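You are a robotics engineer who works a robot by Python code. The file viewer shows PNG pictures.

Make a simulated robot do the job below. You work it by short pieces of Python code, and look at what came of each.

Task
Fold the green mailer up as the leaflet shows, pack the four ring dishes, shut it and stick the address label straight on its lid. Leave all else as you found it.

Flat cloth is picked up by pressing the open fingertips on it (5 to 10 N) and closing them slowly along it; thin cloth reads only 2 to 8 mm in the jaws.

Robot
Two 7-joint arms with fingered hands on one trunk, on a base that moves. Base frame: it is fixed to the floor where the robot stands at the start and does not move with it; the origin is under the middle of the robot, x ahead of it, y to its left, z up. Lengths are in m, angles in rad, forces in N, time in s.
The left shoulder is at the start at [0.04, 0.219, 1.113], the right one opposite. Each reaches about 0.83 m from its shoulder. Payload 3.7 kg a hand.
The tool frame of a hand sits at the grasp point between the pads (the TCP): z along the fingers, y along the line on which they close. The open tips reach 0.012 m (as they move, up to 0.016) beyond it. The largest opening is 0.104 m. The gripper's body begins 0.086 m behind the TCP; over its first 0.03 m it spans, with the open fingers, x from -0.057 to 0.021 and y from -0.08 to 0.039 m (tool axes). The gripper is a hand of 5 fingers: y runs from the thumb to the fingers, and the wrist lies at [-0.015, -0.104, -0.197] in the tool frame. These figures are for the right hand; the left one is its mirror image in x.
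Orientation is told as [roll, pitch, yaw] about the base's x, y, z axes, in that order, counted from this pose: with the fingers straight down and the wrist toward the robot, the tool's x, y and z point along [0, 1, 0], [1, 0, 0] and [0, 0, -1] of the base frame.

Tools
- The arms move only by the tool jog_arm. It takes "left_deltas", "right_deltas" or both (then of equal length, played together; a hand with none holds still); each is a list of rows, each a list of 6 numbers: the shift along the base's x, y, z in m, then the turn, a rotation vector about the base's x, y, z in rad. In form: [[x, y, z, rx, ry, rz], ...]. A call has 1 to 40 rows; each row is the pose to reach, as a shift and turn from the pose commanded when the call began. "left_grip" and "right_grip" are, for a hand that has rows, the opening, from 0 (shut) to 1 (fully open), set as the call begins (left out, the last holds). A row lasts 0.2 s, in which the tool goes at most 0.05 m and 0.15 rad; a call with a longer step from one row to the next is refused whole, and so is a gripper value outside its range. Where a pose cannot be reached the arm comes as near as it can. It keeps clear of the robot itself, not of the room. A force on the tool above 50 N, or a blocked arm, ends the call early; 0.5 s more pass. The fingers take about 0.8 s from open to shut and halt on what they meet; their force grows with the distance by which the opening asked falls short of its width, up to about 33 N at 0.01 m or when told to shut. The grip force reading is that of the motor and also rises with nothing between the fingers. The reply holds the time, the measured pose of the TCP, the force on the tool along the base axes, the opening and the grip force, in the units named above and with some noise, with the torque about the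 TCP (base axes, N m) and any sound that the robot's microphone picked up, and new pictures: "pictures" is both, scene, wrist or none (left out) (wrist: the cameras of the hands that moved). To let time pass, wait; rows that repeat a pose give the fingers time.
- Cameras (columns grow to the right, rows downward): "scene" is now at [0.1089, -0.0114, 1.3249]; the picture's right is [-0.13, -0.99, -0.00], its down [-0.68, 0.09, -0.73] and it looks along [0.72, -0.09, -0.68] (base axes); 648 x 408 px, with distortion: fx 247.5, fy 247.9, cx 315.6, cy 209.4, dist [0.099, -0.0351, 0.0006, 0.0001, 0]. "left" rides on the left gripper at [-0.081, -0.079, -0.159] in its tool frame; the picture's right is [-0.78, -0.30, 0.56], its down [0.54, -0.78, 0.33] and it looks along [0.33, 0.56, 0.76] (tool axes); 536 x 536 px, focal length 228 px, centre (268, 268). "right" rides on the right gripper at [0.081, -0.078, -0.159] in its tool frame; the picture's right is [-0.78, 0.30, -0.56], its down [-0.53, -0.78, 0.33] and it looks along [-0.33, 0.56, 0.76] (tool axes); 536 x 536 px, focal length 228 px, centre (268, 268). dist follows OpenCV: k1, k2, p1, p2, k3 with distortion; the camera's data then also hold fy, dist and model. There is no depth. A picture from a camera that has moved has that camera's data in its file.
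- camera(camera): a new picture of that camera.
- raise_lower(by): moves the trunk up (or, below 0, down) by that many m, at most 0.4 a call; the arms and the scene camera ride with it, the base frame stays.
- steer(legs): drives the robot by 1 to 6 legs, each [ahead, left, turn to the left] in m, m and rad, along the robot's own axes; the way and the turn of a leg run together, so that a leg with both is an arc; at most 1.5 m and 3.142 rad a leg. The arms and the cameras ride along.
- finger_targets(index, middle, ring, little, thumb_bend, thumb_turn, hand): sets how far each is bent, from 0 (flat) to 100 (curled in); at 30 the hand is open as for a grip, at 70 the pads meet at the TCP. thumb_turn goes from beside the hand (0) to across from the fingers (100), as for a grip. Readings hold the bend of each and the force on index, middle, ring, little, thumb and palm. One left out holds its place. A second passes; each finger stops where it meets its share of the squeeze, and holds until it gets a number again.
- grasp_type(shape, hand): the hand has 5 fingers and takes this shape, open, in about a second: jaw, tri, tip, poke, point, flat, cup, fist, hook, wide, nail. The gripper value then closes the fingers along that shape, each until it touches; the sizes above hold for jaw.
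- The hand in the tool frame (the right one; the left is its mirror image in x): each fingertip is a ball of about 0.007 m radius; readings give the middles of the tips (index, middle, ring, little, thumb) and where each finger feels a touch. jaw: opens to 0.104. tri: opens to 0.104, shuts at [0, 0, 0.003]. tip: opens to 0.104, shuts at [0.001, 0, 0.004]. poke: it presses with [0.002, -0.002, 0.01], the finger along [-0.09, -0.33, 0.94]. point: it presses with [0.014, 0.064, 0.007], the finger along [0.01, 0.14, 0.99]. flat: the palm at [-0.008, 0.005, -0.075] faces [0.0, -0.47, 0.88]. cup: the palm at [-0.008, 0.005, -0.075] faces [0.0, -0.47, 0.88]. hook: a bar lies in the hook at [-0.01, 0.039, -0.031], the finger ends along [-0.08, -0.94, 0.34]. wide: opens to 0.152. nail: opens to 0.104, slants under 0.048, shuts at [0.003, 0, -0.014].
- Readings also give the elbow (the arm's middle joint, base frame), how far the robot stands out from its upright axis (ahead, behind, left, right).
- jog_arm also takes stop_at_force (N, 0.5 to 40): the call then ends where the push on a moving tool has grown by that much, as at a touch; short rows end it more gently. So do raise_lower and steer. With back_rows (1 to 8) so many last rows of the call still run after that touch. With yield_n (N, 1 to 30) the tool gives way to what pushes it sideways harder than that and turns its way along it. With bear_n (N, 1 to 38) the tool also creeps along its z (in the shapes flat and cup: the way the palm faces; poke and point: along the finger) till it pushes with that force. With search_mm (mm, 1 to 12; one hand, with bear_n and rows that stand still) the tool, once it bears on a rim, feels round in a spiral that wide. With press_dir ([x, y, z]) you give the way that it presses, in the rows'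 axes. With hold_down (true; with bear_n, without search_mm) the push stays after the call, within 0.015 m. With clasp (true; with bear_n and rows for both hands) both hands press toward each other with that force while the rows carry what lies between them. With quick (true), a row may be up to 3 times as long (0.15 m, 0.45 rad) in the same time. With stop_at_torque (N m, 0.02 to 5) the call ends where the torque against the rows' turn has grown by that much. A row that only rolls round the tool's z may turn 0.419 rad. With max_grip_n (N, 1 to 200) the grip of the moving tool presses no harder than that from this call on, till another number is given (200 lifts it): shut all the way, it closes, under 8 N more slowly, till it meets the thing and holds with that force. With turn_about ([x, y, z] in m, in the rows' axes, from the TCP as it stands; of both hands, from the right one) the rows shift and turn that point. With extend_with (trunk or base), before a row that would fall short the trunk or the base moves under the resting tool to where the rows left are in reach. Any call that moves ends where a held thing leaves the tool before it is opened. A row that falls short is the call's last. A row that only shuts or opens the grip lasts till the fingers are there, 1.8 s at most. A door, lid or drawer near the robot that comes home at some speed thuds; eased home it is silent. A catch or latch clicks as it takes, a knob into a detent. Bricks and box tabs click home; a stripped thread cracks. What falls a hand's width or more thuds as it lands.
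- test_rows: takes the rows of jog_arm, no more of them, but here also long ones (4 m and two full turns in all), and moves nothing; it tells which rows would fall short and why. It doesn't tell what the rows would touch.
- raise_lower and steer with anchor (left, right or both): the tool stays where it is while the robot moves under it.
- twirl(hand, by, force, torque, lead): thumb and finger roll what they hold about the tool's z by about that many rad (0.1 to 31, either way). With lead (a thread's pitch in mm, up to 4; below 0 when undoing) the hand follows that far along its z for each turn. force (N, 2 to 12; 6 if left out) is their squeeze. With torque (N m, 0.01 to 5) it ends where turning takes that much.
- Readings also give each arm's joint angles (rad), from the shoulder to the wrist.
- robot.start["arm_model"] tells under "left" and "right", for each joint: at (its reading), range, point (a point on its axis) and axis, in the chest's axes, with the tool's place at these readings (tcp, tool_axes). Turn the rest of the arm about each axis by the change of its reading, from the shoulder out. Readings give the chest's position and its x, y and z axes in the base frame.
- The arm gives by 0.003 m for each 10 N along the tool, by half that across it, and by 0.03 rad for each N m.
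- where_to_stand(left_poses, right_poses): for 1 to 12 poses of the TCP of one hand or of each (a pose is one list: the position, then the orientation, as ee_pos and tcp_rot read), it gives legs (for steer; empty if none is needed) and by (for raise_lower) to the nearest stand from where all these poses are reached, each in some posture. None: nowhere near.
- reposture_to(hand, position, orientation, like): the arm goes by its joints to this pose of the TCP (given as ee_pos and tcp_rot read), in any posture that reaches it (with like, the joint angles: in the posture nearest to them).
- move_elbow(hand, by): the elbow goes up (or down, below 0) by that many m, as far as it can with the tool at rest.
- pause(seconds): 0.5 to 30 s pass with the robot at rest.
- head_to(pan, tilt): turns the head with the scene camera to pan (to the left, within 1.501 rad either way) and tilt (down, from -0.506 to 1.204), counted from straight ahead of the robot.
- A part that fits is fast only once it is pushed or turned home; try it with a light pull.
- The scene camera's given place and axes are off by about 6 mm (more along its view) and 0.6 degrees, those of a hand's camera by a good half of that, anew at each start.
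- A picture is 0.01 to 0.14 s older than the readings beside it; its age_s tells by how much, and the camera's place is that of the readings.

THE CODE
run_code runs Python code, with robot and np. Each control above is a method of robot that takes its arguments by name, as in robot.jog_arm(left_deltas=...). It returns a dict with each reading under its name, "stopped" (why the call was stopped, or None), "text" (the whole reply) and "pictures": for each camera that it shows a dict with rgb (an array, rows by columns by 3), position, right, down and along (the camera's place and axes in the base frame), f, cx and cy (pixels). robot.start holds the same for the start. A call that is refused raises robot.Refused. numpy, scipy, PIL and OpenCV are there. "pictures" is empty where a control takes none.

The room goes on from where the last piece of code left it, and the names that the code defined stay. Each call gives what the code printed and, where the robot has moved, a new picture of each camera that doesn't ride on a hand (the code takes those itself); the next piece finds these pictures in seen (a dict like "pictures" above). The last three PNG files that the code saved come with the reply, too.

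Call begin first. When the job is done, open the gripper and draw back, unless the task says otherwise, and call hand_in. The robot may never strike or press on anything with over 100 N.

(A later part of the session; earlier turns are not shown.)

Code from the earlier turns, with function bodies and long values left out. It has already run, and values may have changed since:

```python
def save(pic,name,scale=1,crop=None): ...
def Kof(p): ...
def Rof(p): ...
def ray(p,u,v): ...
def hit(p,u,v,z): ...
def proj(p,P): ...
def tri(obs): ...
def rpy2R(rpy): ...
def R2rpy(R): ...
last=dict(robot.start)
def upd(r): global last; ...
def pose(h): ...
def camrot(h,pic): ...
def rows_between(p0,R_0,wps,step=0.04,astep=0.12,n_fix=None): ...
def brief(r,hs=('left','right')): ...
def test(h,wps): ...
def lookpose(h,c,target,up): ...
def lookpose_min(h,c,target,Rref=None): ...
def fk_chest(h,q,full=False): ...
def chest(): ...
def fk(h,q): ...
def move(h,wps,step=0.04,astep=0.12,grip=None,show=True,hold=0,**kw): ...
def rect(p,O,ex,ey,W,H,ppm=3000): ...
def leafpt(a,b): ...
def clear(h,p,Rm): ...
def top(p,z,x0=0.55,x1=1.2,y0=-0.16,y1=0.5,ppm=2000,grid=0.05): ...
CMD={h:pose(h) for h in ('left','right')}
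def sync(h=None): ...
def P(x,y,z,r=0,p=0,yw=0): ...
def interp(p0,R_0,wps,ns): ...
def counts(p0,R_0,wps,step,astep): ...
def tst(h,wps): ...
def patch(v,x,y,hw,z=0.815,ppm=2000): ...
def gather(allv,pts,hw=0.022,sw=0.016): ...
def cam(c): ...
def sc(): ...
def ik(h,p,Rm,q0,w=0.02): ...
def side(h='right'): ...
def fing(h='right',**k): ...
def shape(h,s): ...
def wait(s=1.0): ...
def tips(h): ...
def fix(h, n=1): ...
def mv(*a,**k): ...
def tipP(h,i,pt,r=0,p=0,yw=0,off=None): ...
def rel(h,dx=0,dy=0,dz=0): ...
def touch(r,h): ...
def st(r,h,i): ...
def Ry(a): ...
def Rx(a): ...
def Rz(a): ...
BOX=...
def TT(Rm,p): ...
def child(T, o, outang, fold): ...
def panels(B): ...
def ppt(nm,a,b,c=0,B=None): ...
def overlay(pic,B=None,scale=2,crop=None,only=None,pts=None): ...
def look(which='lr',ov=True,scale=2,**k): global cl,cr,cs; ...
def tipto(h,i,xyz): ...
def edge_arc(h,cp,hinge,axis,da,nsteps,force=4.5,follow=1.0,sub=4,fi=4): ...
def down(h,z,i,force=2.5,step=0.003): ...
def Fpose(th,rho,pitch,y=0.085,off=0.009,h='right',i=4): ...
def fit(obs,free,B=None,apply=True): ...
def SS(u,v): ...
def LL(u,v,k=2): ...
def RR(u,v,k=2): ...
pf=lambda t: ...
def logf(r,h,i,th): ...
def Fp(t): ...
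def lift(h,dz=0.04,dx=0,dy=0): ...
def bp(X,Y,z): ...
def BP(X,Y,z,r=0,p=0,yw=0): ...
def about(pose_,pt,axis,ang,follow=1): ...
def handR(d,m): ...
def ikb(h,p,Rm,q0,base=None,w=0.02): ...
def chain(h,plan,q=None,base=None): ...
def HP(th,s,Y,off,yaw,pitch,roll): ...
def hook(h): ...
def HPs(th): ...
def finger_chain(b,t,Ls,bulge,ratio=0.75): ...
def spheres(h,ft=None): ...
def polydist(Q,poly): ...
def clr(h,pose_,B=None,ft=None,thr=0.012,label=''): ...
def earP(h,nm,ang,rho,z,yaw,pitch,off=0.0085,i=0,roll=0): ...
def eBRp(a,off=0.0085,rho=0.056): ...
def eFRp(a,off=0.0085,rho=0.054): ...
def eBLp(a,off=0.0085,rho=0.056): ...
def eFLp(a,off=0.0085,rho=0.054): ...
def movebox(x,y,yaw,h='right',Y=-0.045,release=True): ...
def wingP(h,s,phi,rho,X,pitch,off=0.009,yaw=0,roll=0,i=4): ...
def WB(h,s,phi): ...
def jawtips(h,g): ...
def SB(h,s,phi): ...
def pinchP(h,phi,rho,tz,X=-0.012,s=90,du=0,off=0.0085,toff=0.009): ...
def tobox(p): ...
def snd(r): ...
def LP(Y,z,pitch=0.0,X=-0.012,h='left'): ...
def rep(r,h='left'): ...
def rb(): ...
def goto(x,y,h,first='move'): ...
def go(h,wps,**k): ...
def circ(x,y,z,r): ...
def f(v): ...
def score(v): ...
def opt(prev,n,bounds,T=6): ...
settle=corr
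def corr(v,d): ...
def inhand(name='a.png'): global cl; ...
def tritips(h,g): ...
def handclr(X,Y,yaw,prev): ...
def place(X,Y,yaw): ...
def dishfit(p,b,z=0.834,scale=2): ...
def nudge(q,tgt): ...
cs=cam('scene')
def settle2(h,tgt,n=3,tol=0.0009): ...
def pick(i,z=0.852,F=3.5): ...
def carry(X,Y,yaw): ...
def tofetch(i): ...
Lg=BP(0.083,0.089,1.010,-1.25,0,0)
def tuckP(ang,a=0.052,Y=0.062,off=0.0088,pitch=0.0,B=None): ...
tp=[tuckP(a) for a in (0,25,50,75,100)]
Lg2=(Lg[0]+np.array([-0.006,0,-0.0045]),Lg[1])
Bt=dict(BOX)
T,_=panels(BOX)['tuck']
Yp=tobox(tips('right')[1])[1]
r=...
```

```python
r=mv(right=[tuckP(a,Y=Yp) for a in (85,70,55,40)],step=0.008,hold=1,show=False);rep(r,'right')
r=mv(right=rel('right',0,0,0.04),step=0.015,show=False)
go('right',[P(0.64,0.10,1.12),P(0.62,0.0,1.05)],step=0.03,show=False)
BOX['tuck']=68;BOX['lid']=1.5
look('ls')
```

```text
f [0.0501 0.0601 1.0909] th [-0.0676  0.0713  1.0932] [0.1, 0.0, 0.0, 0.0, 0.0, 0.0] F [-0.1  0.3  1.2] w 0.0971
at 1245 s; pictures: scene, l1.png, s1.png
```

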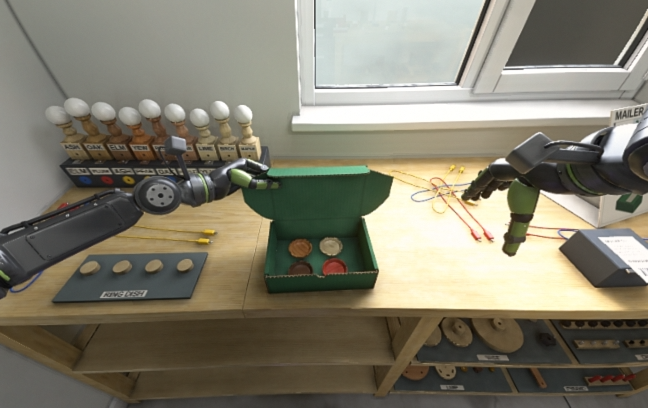

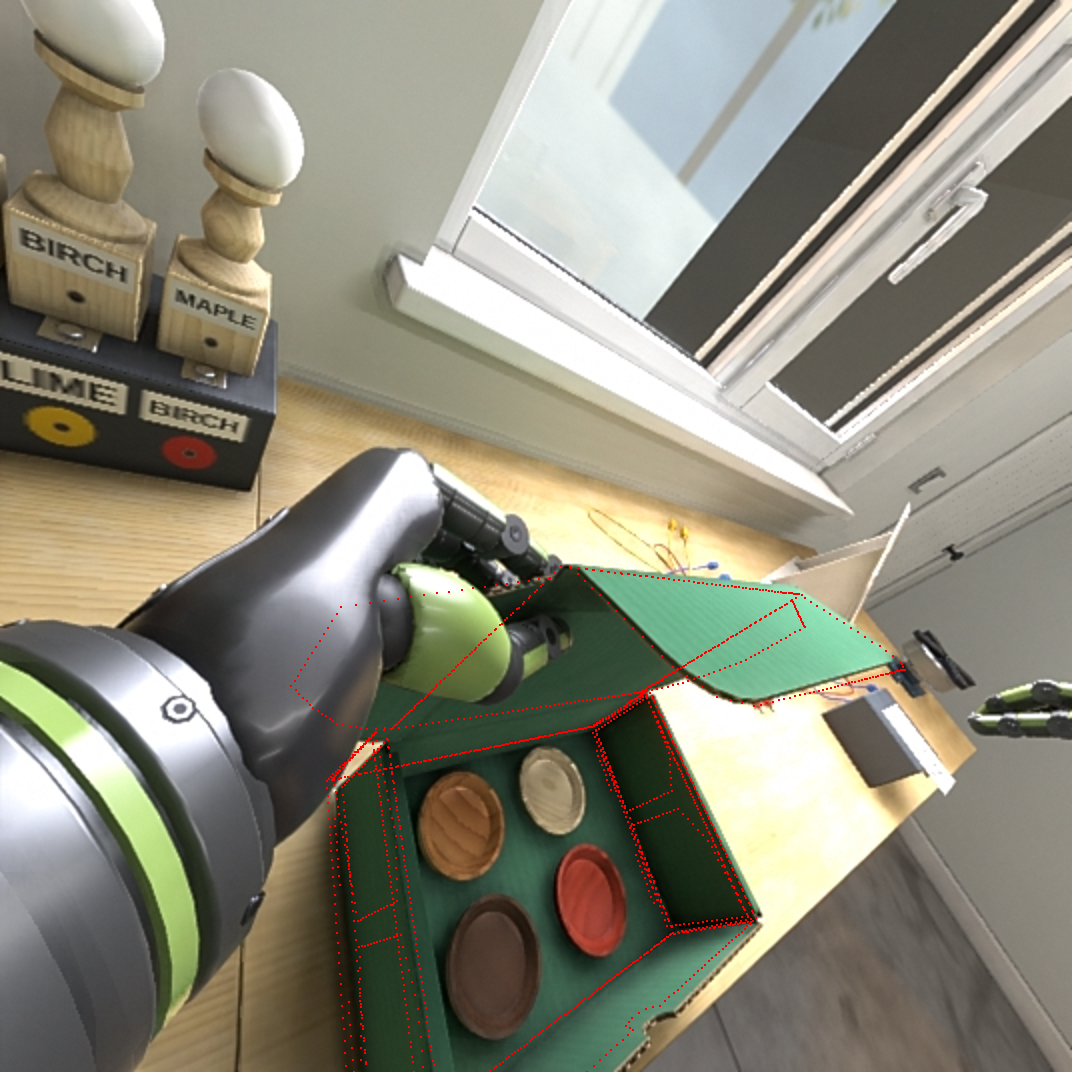

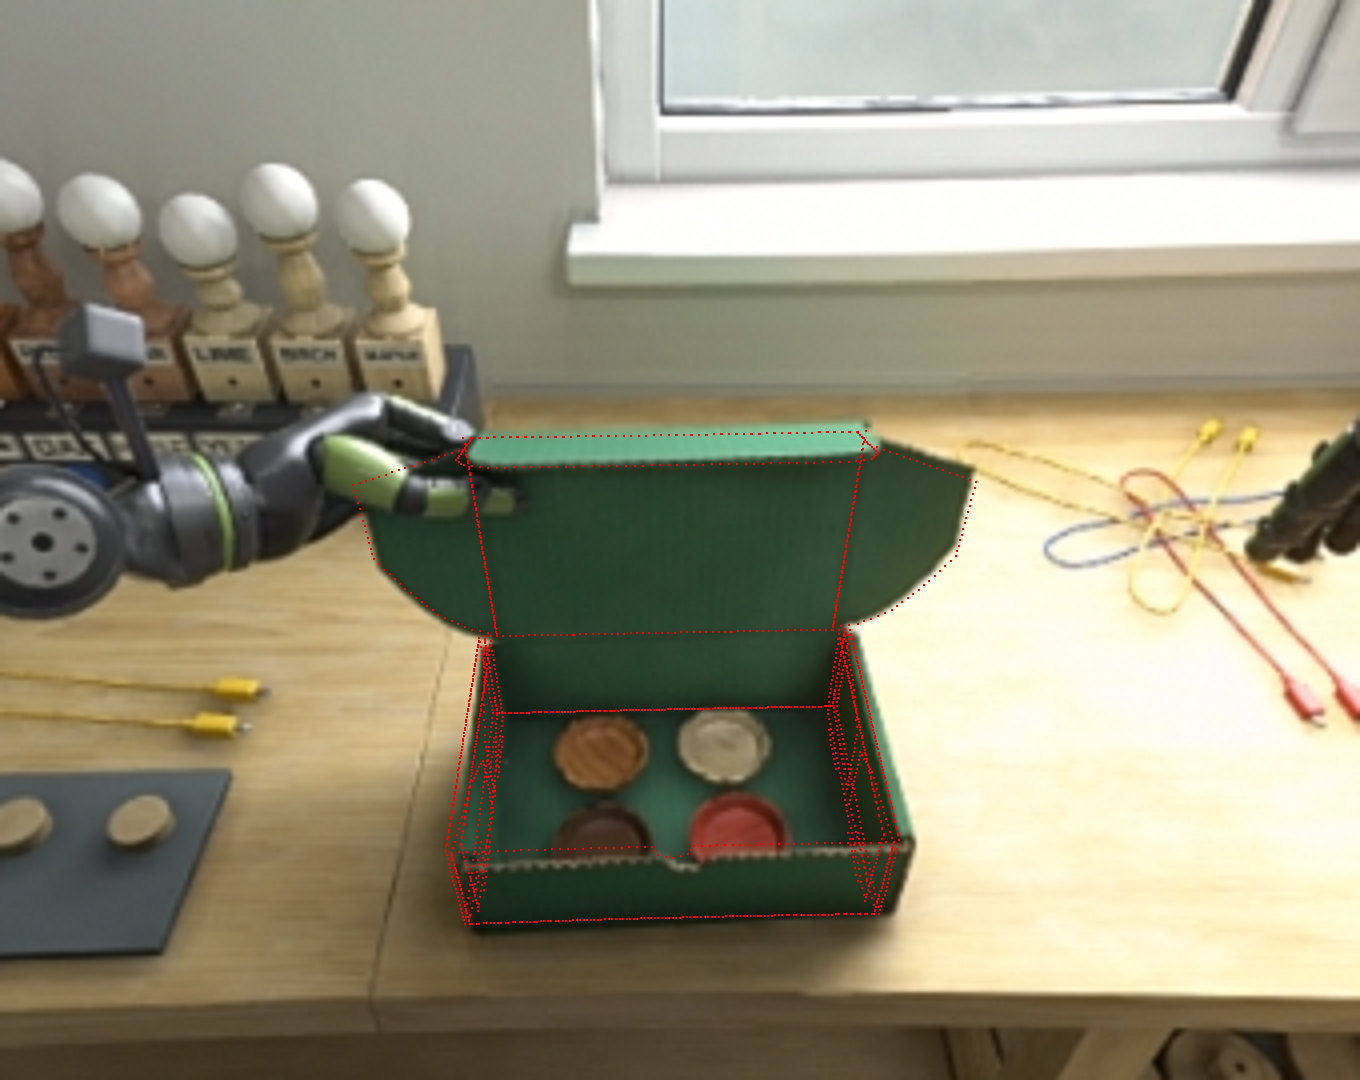

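```python
r=mv(left=(Lg2[0]+np.array([0,0,0.004]),Lg2[1]),hold=1,show=False)
r=mv(left=CMD['left'],lg=0.4,hold=4,show=False,max_grip_n=200)
r=mv(left=(CMD['left'][0]-Lg[1][:,2]*0.115,Lg[1]),step=0.015,hold=1,show=False)
shape('right','poke');wait(1.5);print(np.round(last['right_fingertips'],4))
look('ls')
```

```text
right poke [[0.0022, 0.0043, 0.0047], [-0.009, -0.0042, -0.0444], [-0.0256, -0.0065, -0.0507], [-0.0384, -0.0083, -0.0552], [0.01, 0.0002, -0.0382]] [70.0, 92.0, 92.0, 92.0, 100.0, 95.0]
[[ 0.0032 -0.0016  0.0025]
 [-0.0088 -0.0037 -0.0467]
 [-0.0249 -0.0065 -0.0554]
 [-0.0385 -0.0076 -0.0617]
 [ 0.0058 -0.0038 -0.0411]]
at 1256 s; pictures: scene, l1.png, s1.png
```

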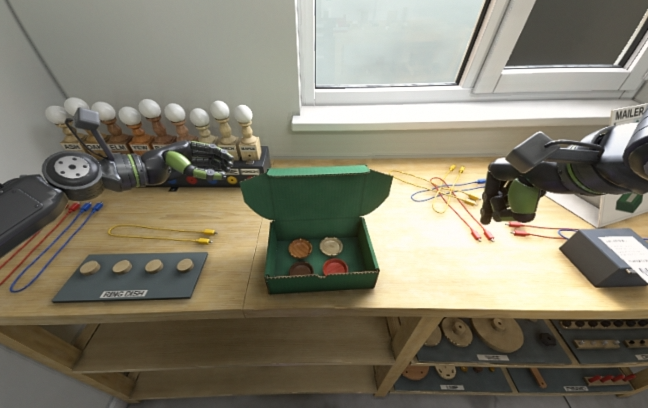

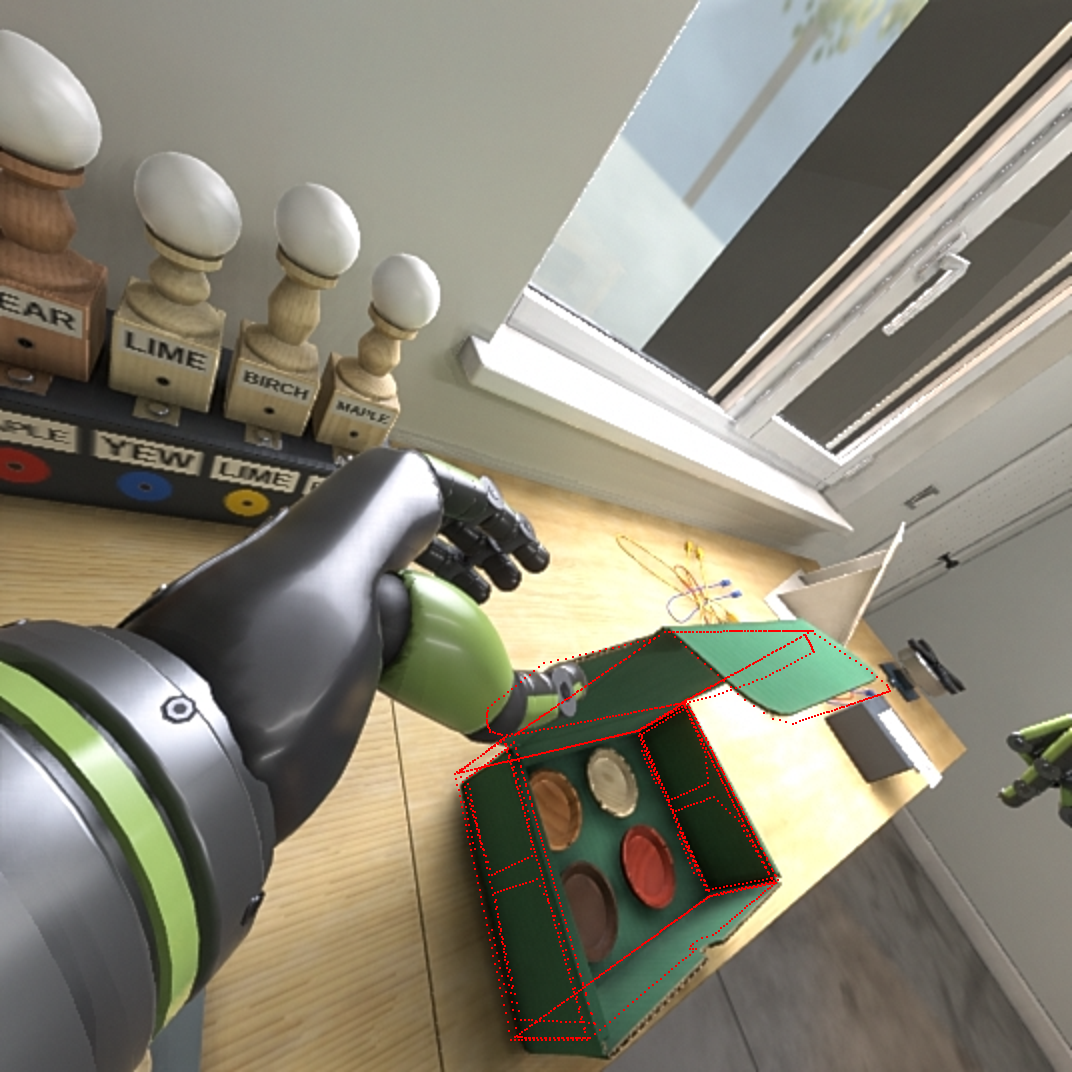

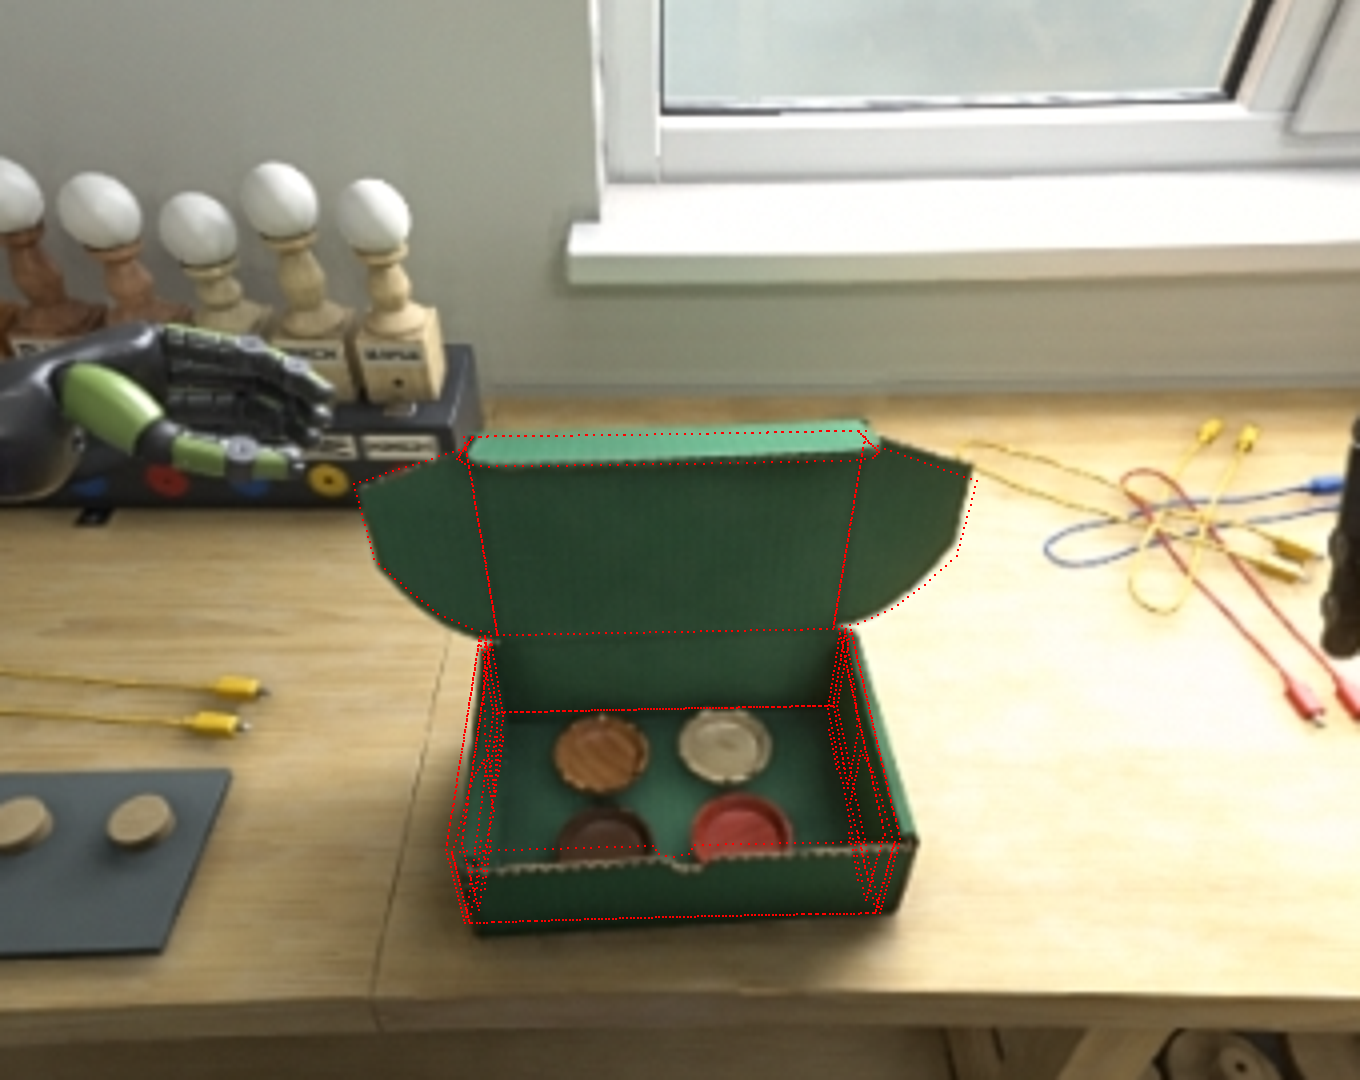

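```python
fit([SS(477,935)+('base',-0.077,0.118),SS(899,911)+('base',-0.077,-0.118),SS(868,420)+('lid',0.15,-0.1072),LL(665,628)+('lid',0.15,0.1072),LL(780,714)+('tuck',0.067,0.085),LL(872,681)+('tuck',0.067,-0.085),LL(779,880)+('sR',0.074,-0.077),LL(688,702)+('sR',0.074,0.077),LL(607,1057)+('sL',0.074,0.077),SS(915,836)+('sR',0.074,-0.077),SS(356,486)+('dL',0.064,-0.12),SS(972,464)+('dR',0.064,0.12)],['x','y','yaw','lid','tuck','dL','dR'])
o=np.array([150,150,60,60])*4
qs=[dishfit(cs,np.array(b_)+o,scale=4) for b_ in ((553,651,714,795),(677,773,707,786))]
def flapP(h,ang,a=0.05,b=0.068,off=0.0088,B=None,roll=1.45,yaw=0):
    k=h[0].upper();sg=1 if k=='L' else -1;B=dict(B or BOX);B['d'+k]=ang
    c=ppt('d'+k,a,-sg*b,-off,B);Rm=Rz(BOX['yaw'])@rpy2R([-sg*roll,0,sg*yaw])
    return (c-Rm@np.array(jawtips(h,1.0)[1]),Rm)
hp=BP(0.005,0.002,0.833)
for lid in (0,18):
    B=dict(BOX);B['lid']=lid;B['dL']=92;clr('right',hp,B,thr=0.025,label='hold lid%d'%lid)
for a in (0,30,60,92):
    B=dict(BOX);B['dL']=a;clr('left',flapP('left',a),B,ft=jawtips('left',1.0),thr=0.015,label=str(a))
f0=flapP('left',0);fpre=(f0[0]+Rz(BOX['yaw'])@np.array([0.012,0.05,0.0]),f0[1])
tst('left',[fpre]+[flapP('left',a) for a in (0,30,60,92)])
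tst('right',[BP(-0.07,-0.08,0.96),BP(-0.02,0.002,0.93),hp])
```

```text
{'x': np.float64(0.6973), 'y': np.float64(0.2662), 'yaw': np.float64(0.0618), 'lid': np.float64(-3.9919), 'tuck': np.float64(77.5328), 'dL': np.float64(0.9612), 'dR': np.float64(2.8587)} res [ 0.4  1.1 -1.   0.6 -0.7 -0.6 -1.8 -1.6  1.   1.9  0.5 -0.9  1.5 -1.5  0.7  1.  -0.7 -0.7  0.5  0.9  0.3  0.1  0.3 -0.2]
[0.0376 0.0464 0.834 ] 0.0318 [-0.1  0.1  0.2 -0.2]
[ 0.0386 -0.0332  0.834 ] 0.0315 [-0.2  0.2  0.2 -0.2]
hold lid0 ['base-idx3 1', 'base-idx2 15', 'F-th1 24', 'table-idx3 4']
hold lid18 ['base-idx3 1', 'base-idx2 15', 'F-th1 24', 'lid-palm 20', 'lid-mid1 23', 'tuck-wrist 18', 'table-idx3 4']
0 ['dL-idx2 -4', 'dL-idx3 -4', 'dL-mid3 0']
30 ['dL-idx3 -2', 'dL-mid3 1', 'dL-idx2 4']
60 ['dL-idx3 -2', 'dL-mid3 1', 'dL-ring3 7']
92 ['dL-idx3 -1', 'dL-mid3 0', 'dL-ring3 6']
every row is in reach
every row is in reach
at 1256 s; pictures: scene
```

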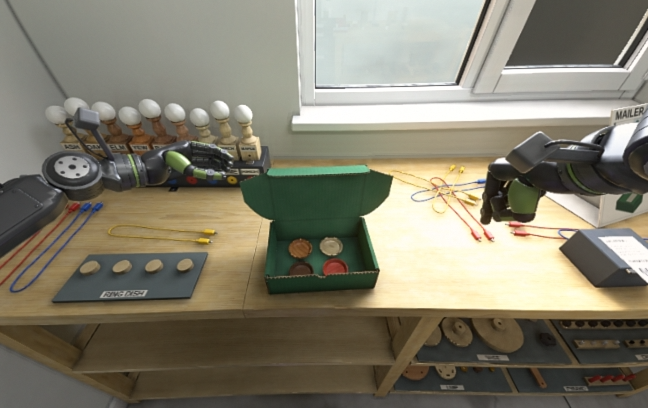

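```python
def holdfloor(h):
    sg=1 if h=='right' else -1
    go(h,[BP(-0.07,-0.08*sg,0.96),BP(-0.02,0.002+(0 if sg>0 else 0.006),0.93)],step=0.025,show=False)
    Y=0.002 if sg>0 else 0.008
    r=mv(**{h:BP(0.005,Y,0.845)},step=0.012,hold=1,show=False,stop_at_force=4);print(r['stopped'],settle(h))
    down(h,0.822,0,force=3)
    r=mv(**{h:CMD[h]},hold=8,bear_n=20,hold_down=True,show=False);print(np.round(tobox(tips(h)[0]),4),r[h+'_mean force'],r[h+'_finger forces'])
holdfloor('right')
f0=flapP('left',0,a=0.046);fpre=(f0[0]+Rz(BOX['yaw'])@np.array([0.012,0.05,0.0]),f0[1])
go('left',fpre,lg=1.0,step=0.015,hold=2,show=False);print(settle('left'))
r=mv(left=(f0[0]+Rz(BOX['yaw'])@np.array([0.008,0,0.0]),f0[1]),step=0.01,hold=1,show=False);rep(r)
look('ls')
```

```text
None [-0.0007 -0.0003  0.0002]
  tip [0.7024 0.2697 0.8316] [1.2, 0.1, 0.0, 0.1, 0.0, 0.0] ['right_touch: [[0.0055, 0.0029, 0.0108], -, -, -, -]']
[0.0043 0.0031 0.8318] [2.68, -0.4, 17.6] [22.4, 0.1, 0.0, 0.0, 0.0, 0.0]
[-0.0011 -0.0014 -0.0004]
   f [0.1042 0.1538 0.9627] th [-0.0152  0.1553  0.9739] [0.0, 0.0, 0.0, 0.0, 0.1, 0.0] F [-0.5  0.3 -0.4] w 0.1016
at 1274 s; pictures: scene, l1.png, s1.png
```

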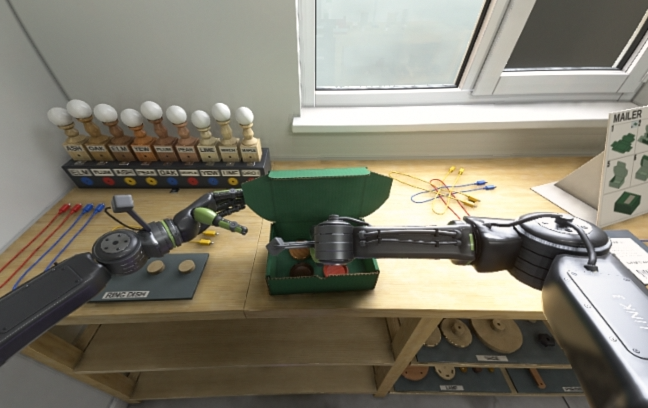

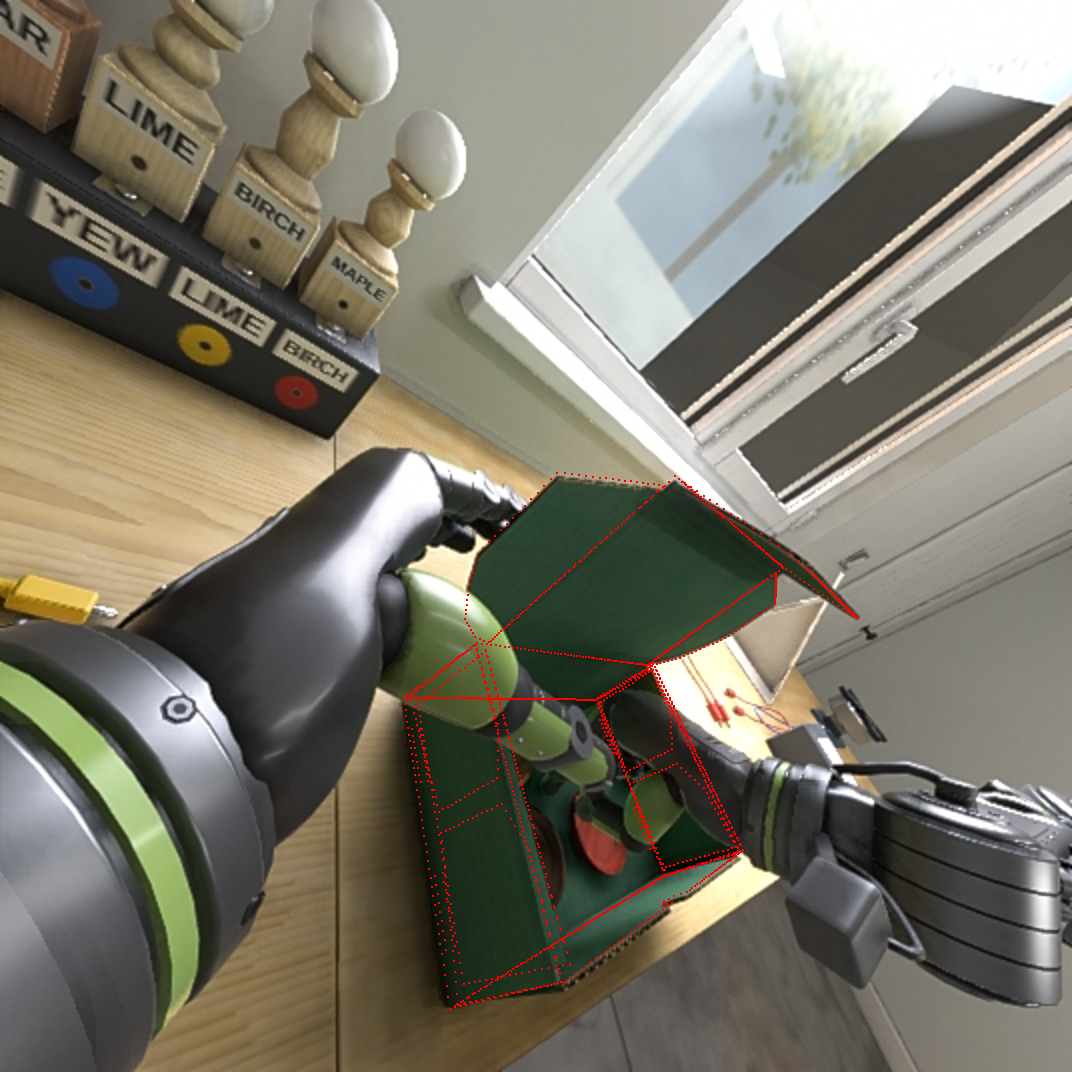

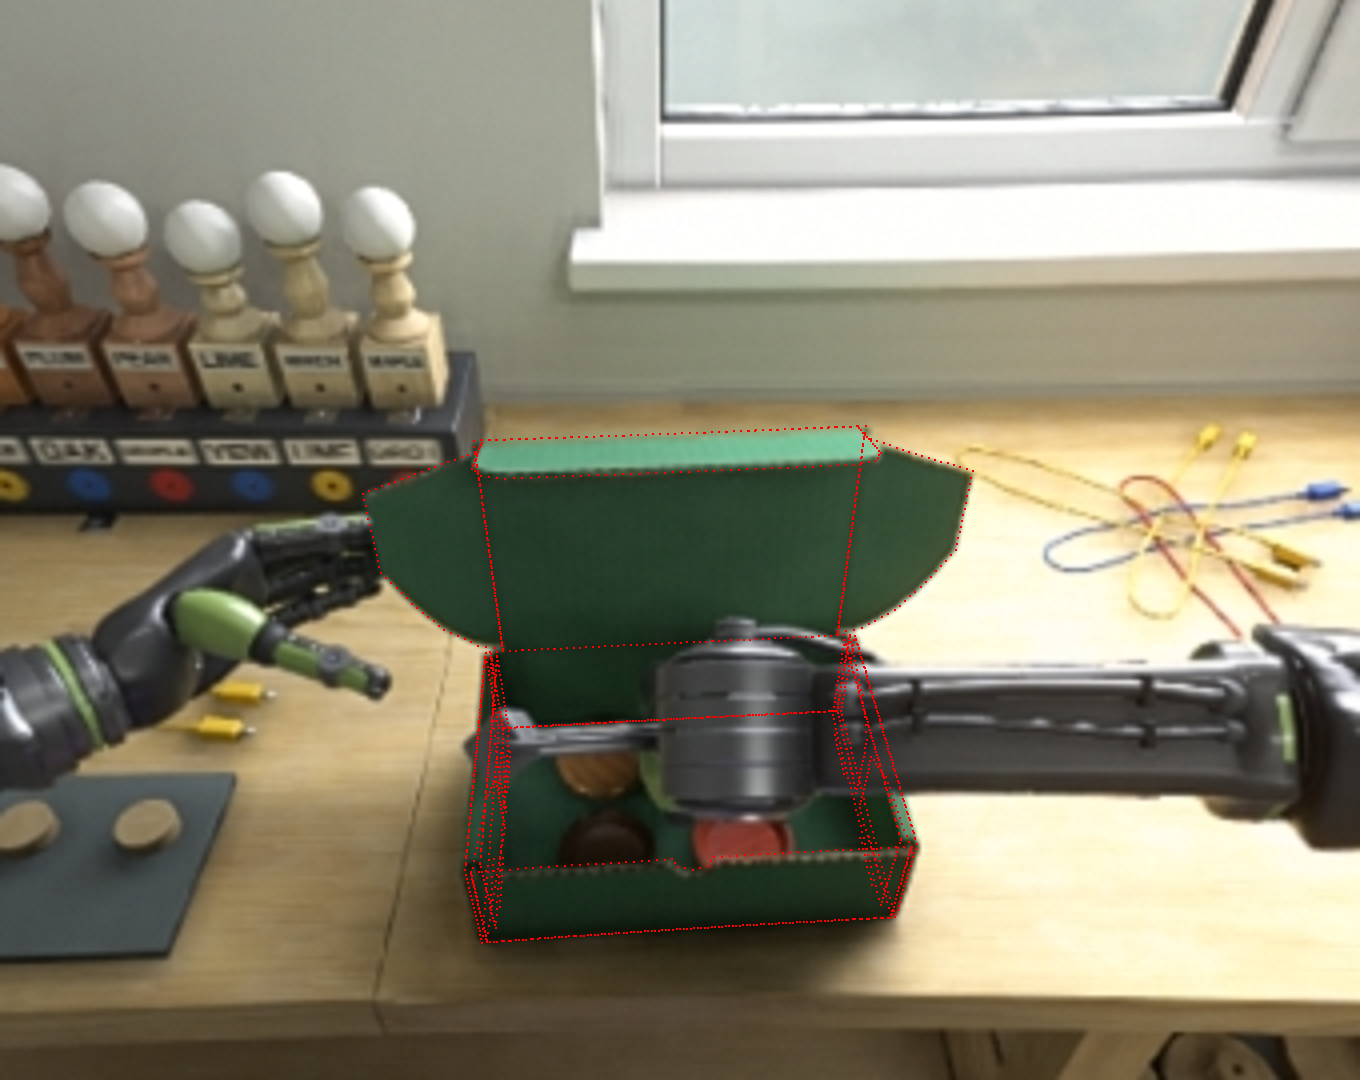

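```python
GF=0.35
def flapP(h,ang,a=0.046,b=0.068,off=0.0088,lid=None,roll=1.45,yaw=0):
    k=h[0].upper();sg=1 if k=='L' else -1;B=dict(BOX);B['d'+k]=ang
    if lid is not None: B['lid']=lid
    c=ppt('d'+k,a,-sg*b,-off,B);Rm=Rz(BOX['yaw'])@rpy2R([-sg*roll,0,sg*yaw])
    return (c-Rm@np.array(jawtips(h,GF)[1]),Rm)
f0=flapP('left',0)
r=mv(left=(f0[0]+Rz(BOX['yaw'])@np.array([0.010,0,0.0]),f0[1]),step=0.006,hold=1,show=False)
r=mv(left=CMD['left'],lg=GF,hold=5,show=False);rep(r)
lid0=BOX['lid']
for ang,dl in ((0,0),(12,8),(25,16),(45,14)):
    r=mv(left=flapP('left',ang,lid=lid0+dl),step=0.004,hold=3,show=False);rep(r)
B=dict(BOX);BOX.update(dL=45,lid=lid0+14)
look('ls')
```

```text
f [0.1051 0.1534 0.9632] th [0.0537 0.1525 0.9739] [0.1, 0.0, 0.0, 0.0, 0.1, 0.0] F [-0.  0. -0.] w 0.0355
   f [0.0947 0.1534 0.9627] th [0.0433 0.1526 0.9733] [0.0, 0.0, 0.0, 0.1, 0.0, 0.0] F [-0.1  0.3  0.5] w 0.0355
   f [0.077  0.1544 0.9641] th [0.0243 0.1544 0.9755] [0.3, 0.2, 0.0, 0.0, 0.1, 0.0] F [ 0.5 -0.2 -0.5] w 0.0372
   f [0.0562 0.1551 0.9613] th [0.0045 0.1541 0.9724] [0.0, 1.0, 0.6, 0.0, 0.1, 0.0] F [1.6 0.5 0.9] w 0.0353
   f [0.0438 0.1487 0.9584] th [-0.0078  0.1475  0.9695] [0.1, 2.0, 0.5, 0.1, 0.0, 0.0] F [2.2 2.6 0.2] w 0.0369
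at 1287 s; pictures: scene, l1.png, s1.png
```

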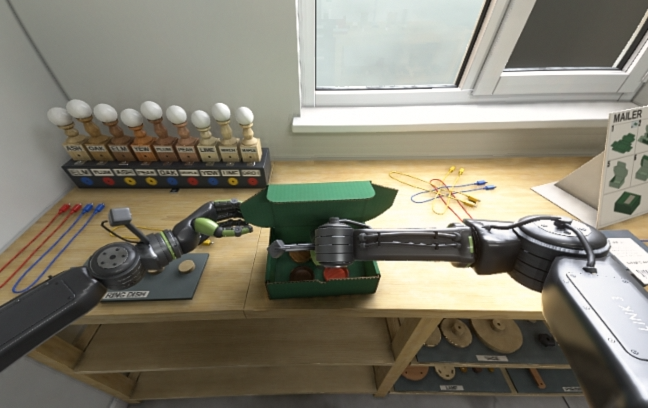

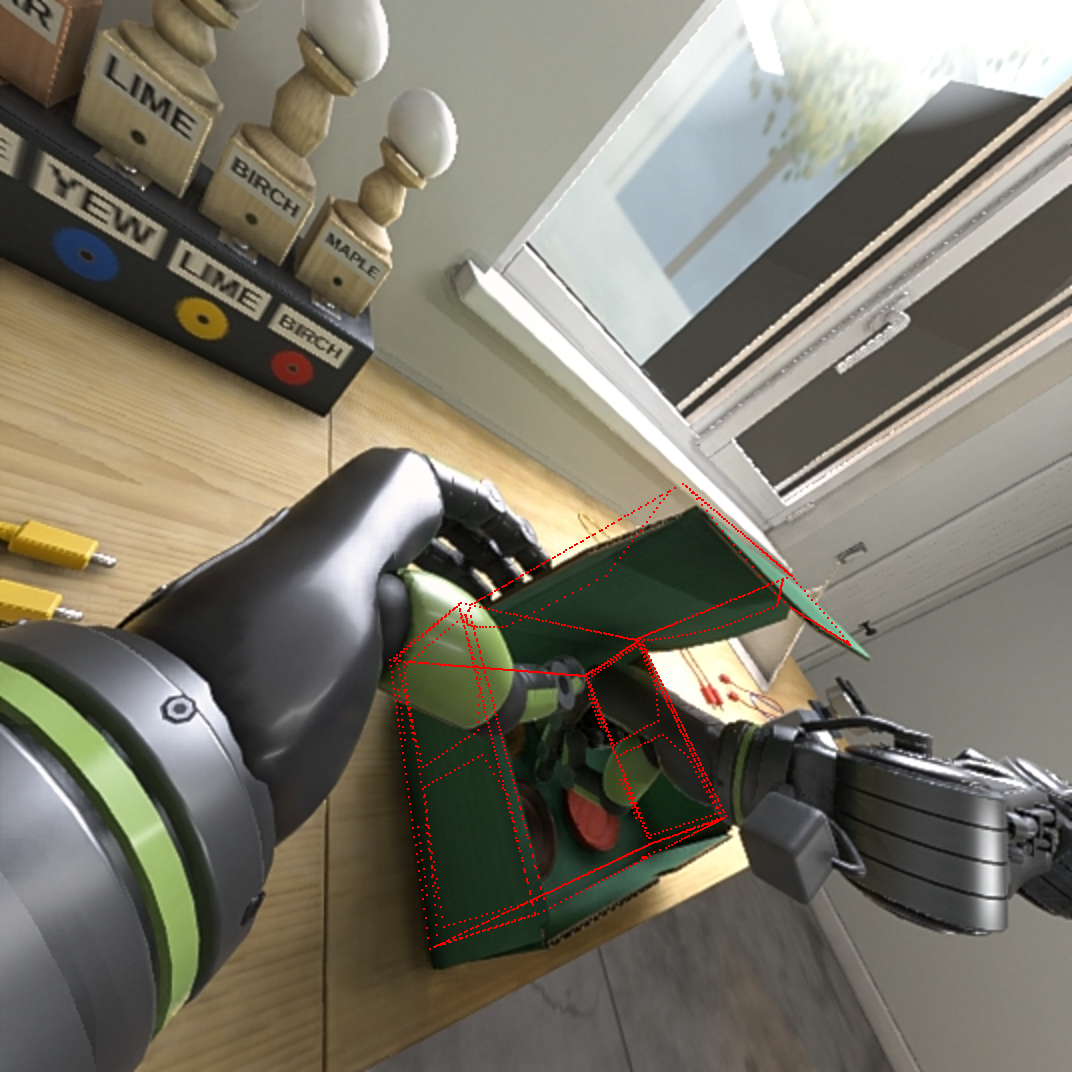

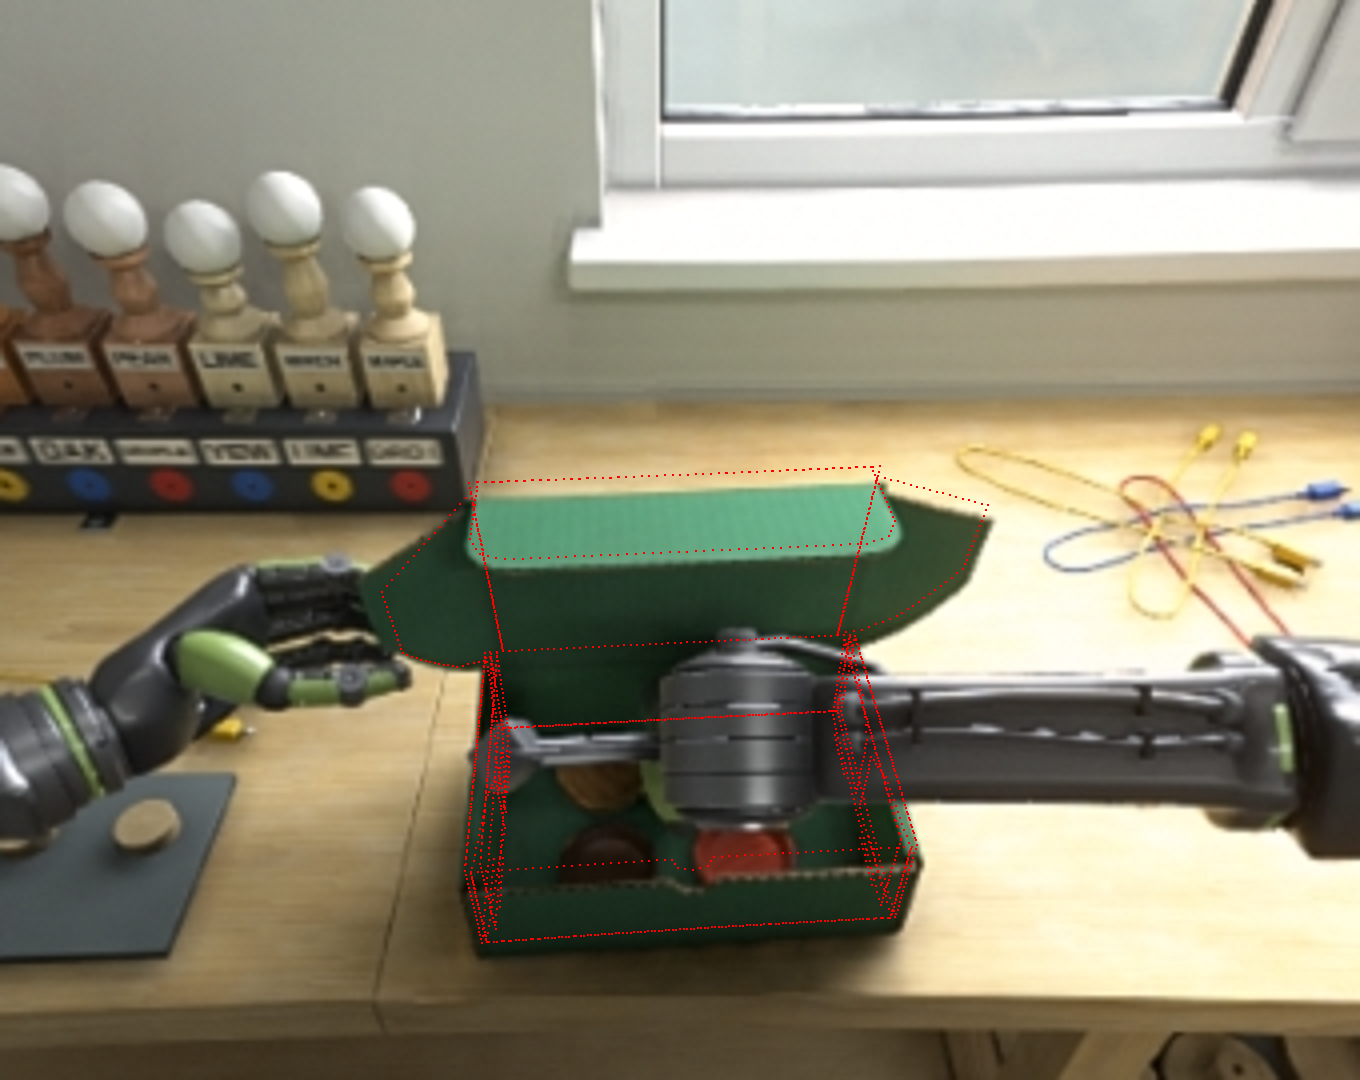

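```python
r=wait(0.5);print(np.round(tobox(tips('right')[0]),4),r['right_mean force'],r['right_finger forces'],r.get('right_still pressing with'),np.round(r['right_fingertips'][0],4))
fit([SS(478,957)+('base',-0.077,0.118),SS(900,931)+('base',-0.077,-0.118),SS(884,484)+('lid',0.15,-0.1072),LL(700,505)+('lid',0.15,0.1072),LL(868,657)+('tuck',0.067,0.085),LL(435,967)+('base',-0.077,0.118),LL(548,946)+('sL',0.074,0.077),SS(921,862)+('sR',0.074,-0.077),SS(362,578)+('dL',0.064,-0.12),SS(992,520)+('dR',0.064,0.12)],['x','y','yaw','lid','tuck','dL'])
T,_=panels(BOX)['dL'];print([np.round((t-T[:3,3])@T[:3,:3],4) for t in tips('left')[:3]])
```

```text
[-0.0099  0.0052  0.8307] [0.16, -1.54, 20.73] [20.1, 0.1, 0.1, 0.0, 0.0, 0.0] 20 [ 0.0051 -0.012  -0.0038]
{'x': np.float64(0.689), 'y': np.float64(0.2656), 'yaw': np.float64(0.0806), 'lid': np.float64(15.745), 'tuck': np.float64(59.4242), 'dL': np.float64(11.8839)} res [ 1.4  0.9  0.2 -0.9  0.8  2.9  2.  11.1 -7.3 -7.7  0.6  4.2 -1.3 -1.3  0.5 -1.8 -3.6  0.6  0.7  2.2]
[array([ 0.0375, -0.0847, -0.0049]), array([ 0.0417, -0.0679, -0.0015]), array([ 0.0466, -0.0525,  0.0002])]
at 1288 s; pictures: scene
```

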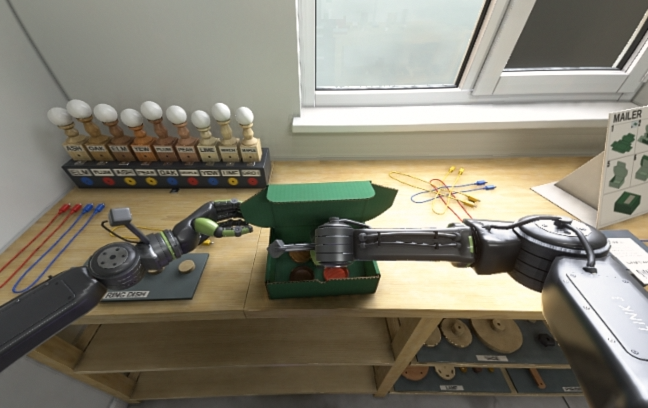

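```python
fit([SS(478,957)+('base',-0.077,0.118),SS(900,931)+('base',-0.077,-0.118),SS(884,484)+('lid',0.15,-0.1072),LL(700,505)+('lid',0.15,0.1072),LL(868,657)+('tuck',0.067,-0.085),LL(435,967)+('base',-0.077,0.118),LL(548,946)+('sL',0.074,0.077),SS(921,862)+('sR',0.074,-0.077),SS(362,578)+('dL',0.064,-0.12),SS(992,520)+('dR',0.064,0.12)],['x','y','yaw','lid','tuck','dL'])
T,_=panels(BOX)['dL'];print([np.round((t-T[:3,3])@T[:3,:3],4) for t in tips('left')[:3]])
for ang,lid in ((45,11),(60,8),(72,4)):
    r=mv(left=flapP('left',ang,lid=lid),step=0.004,hold=3,show=False);rep(r);print(np.round(tobox(tips('right')[0]),4),r['right_mean force'])
BOX.update(dL=72,lid=4)
look('ls')
```

```text
{'x': np.float64(0.6882), 'y': np.float64(0.2643), 'yaw': np.float64(0.0668), 'lid': np.float64(11.3406), 'tuck': np.float64(72.0049), 'dL': np.float64(22.7526)} res [ 1.4  0.6  0.5  0.1  0.8 -0.7 -1.7  0.2  0.3  0.5  0.6  3.2 -1.5 -2.5  0.9 -0.8 -1.2  0.5  1.  -0.4]
[array([ 0.0407, -0.0845, -0.0056]), array([ 0.0449, -0.0674, -0.0042]), array([ 0.0496, -0.0518, -0.0045])]
   f [0.0453 0.1475 0.9585] th [-0.0081  0.1474  0.9691] [0.0, 2.7, 0.2, 0.0, 0.1, 0.1] F [ 3.3  0.9 -0.5] w 0.0366
[-0.0021  0.0064  0.8301] [0.21, -1.16, 20.91]
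   f [0.0368 0.1407 0.9591] th [-0.0144  0.1399  0.9699] [0.0, 2.9, 0.1, 0.1, 0.1, 0.0] F [ 2.2  2.1 -0.8] w 0.0369
[-0.0011  0.006   0.8301] [0.62, -1.41, 20.35]
   f [0.0353 0.1334 0.9613] th [-0.0159  0.1326  0.9723] [0.0, 2.8, 0.0, 0.0, 0.1, 0.0] F [ 0.8  2.9 -0.1] w 0.0372
[-0.001   0.006   0.8304] [1.22, -1.19, 20.28]
at 1293 s; pictures: scene, l1.png, s1.png
```

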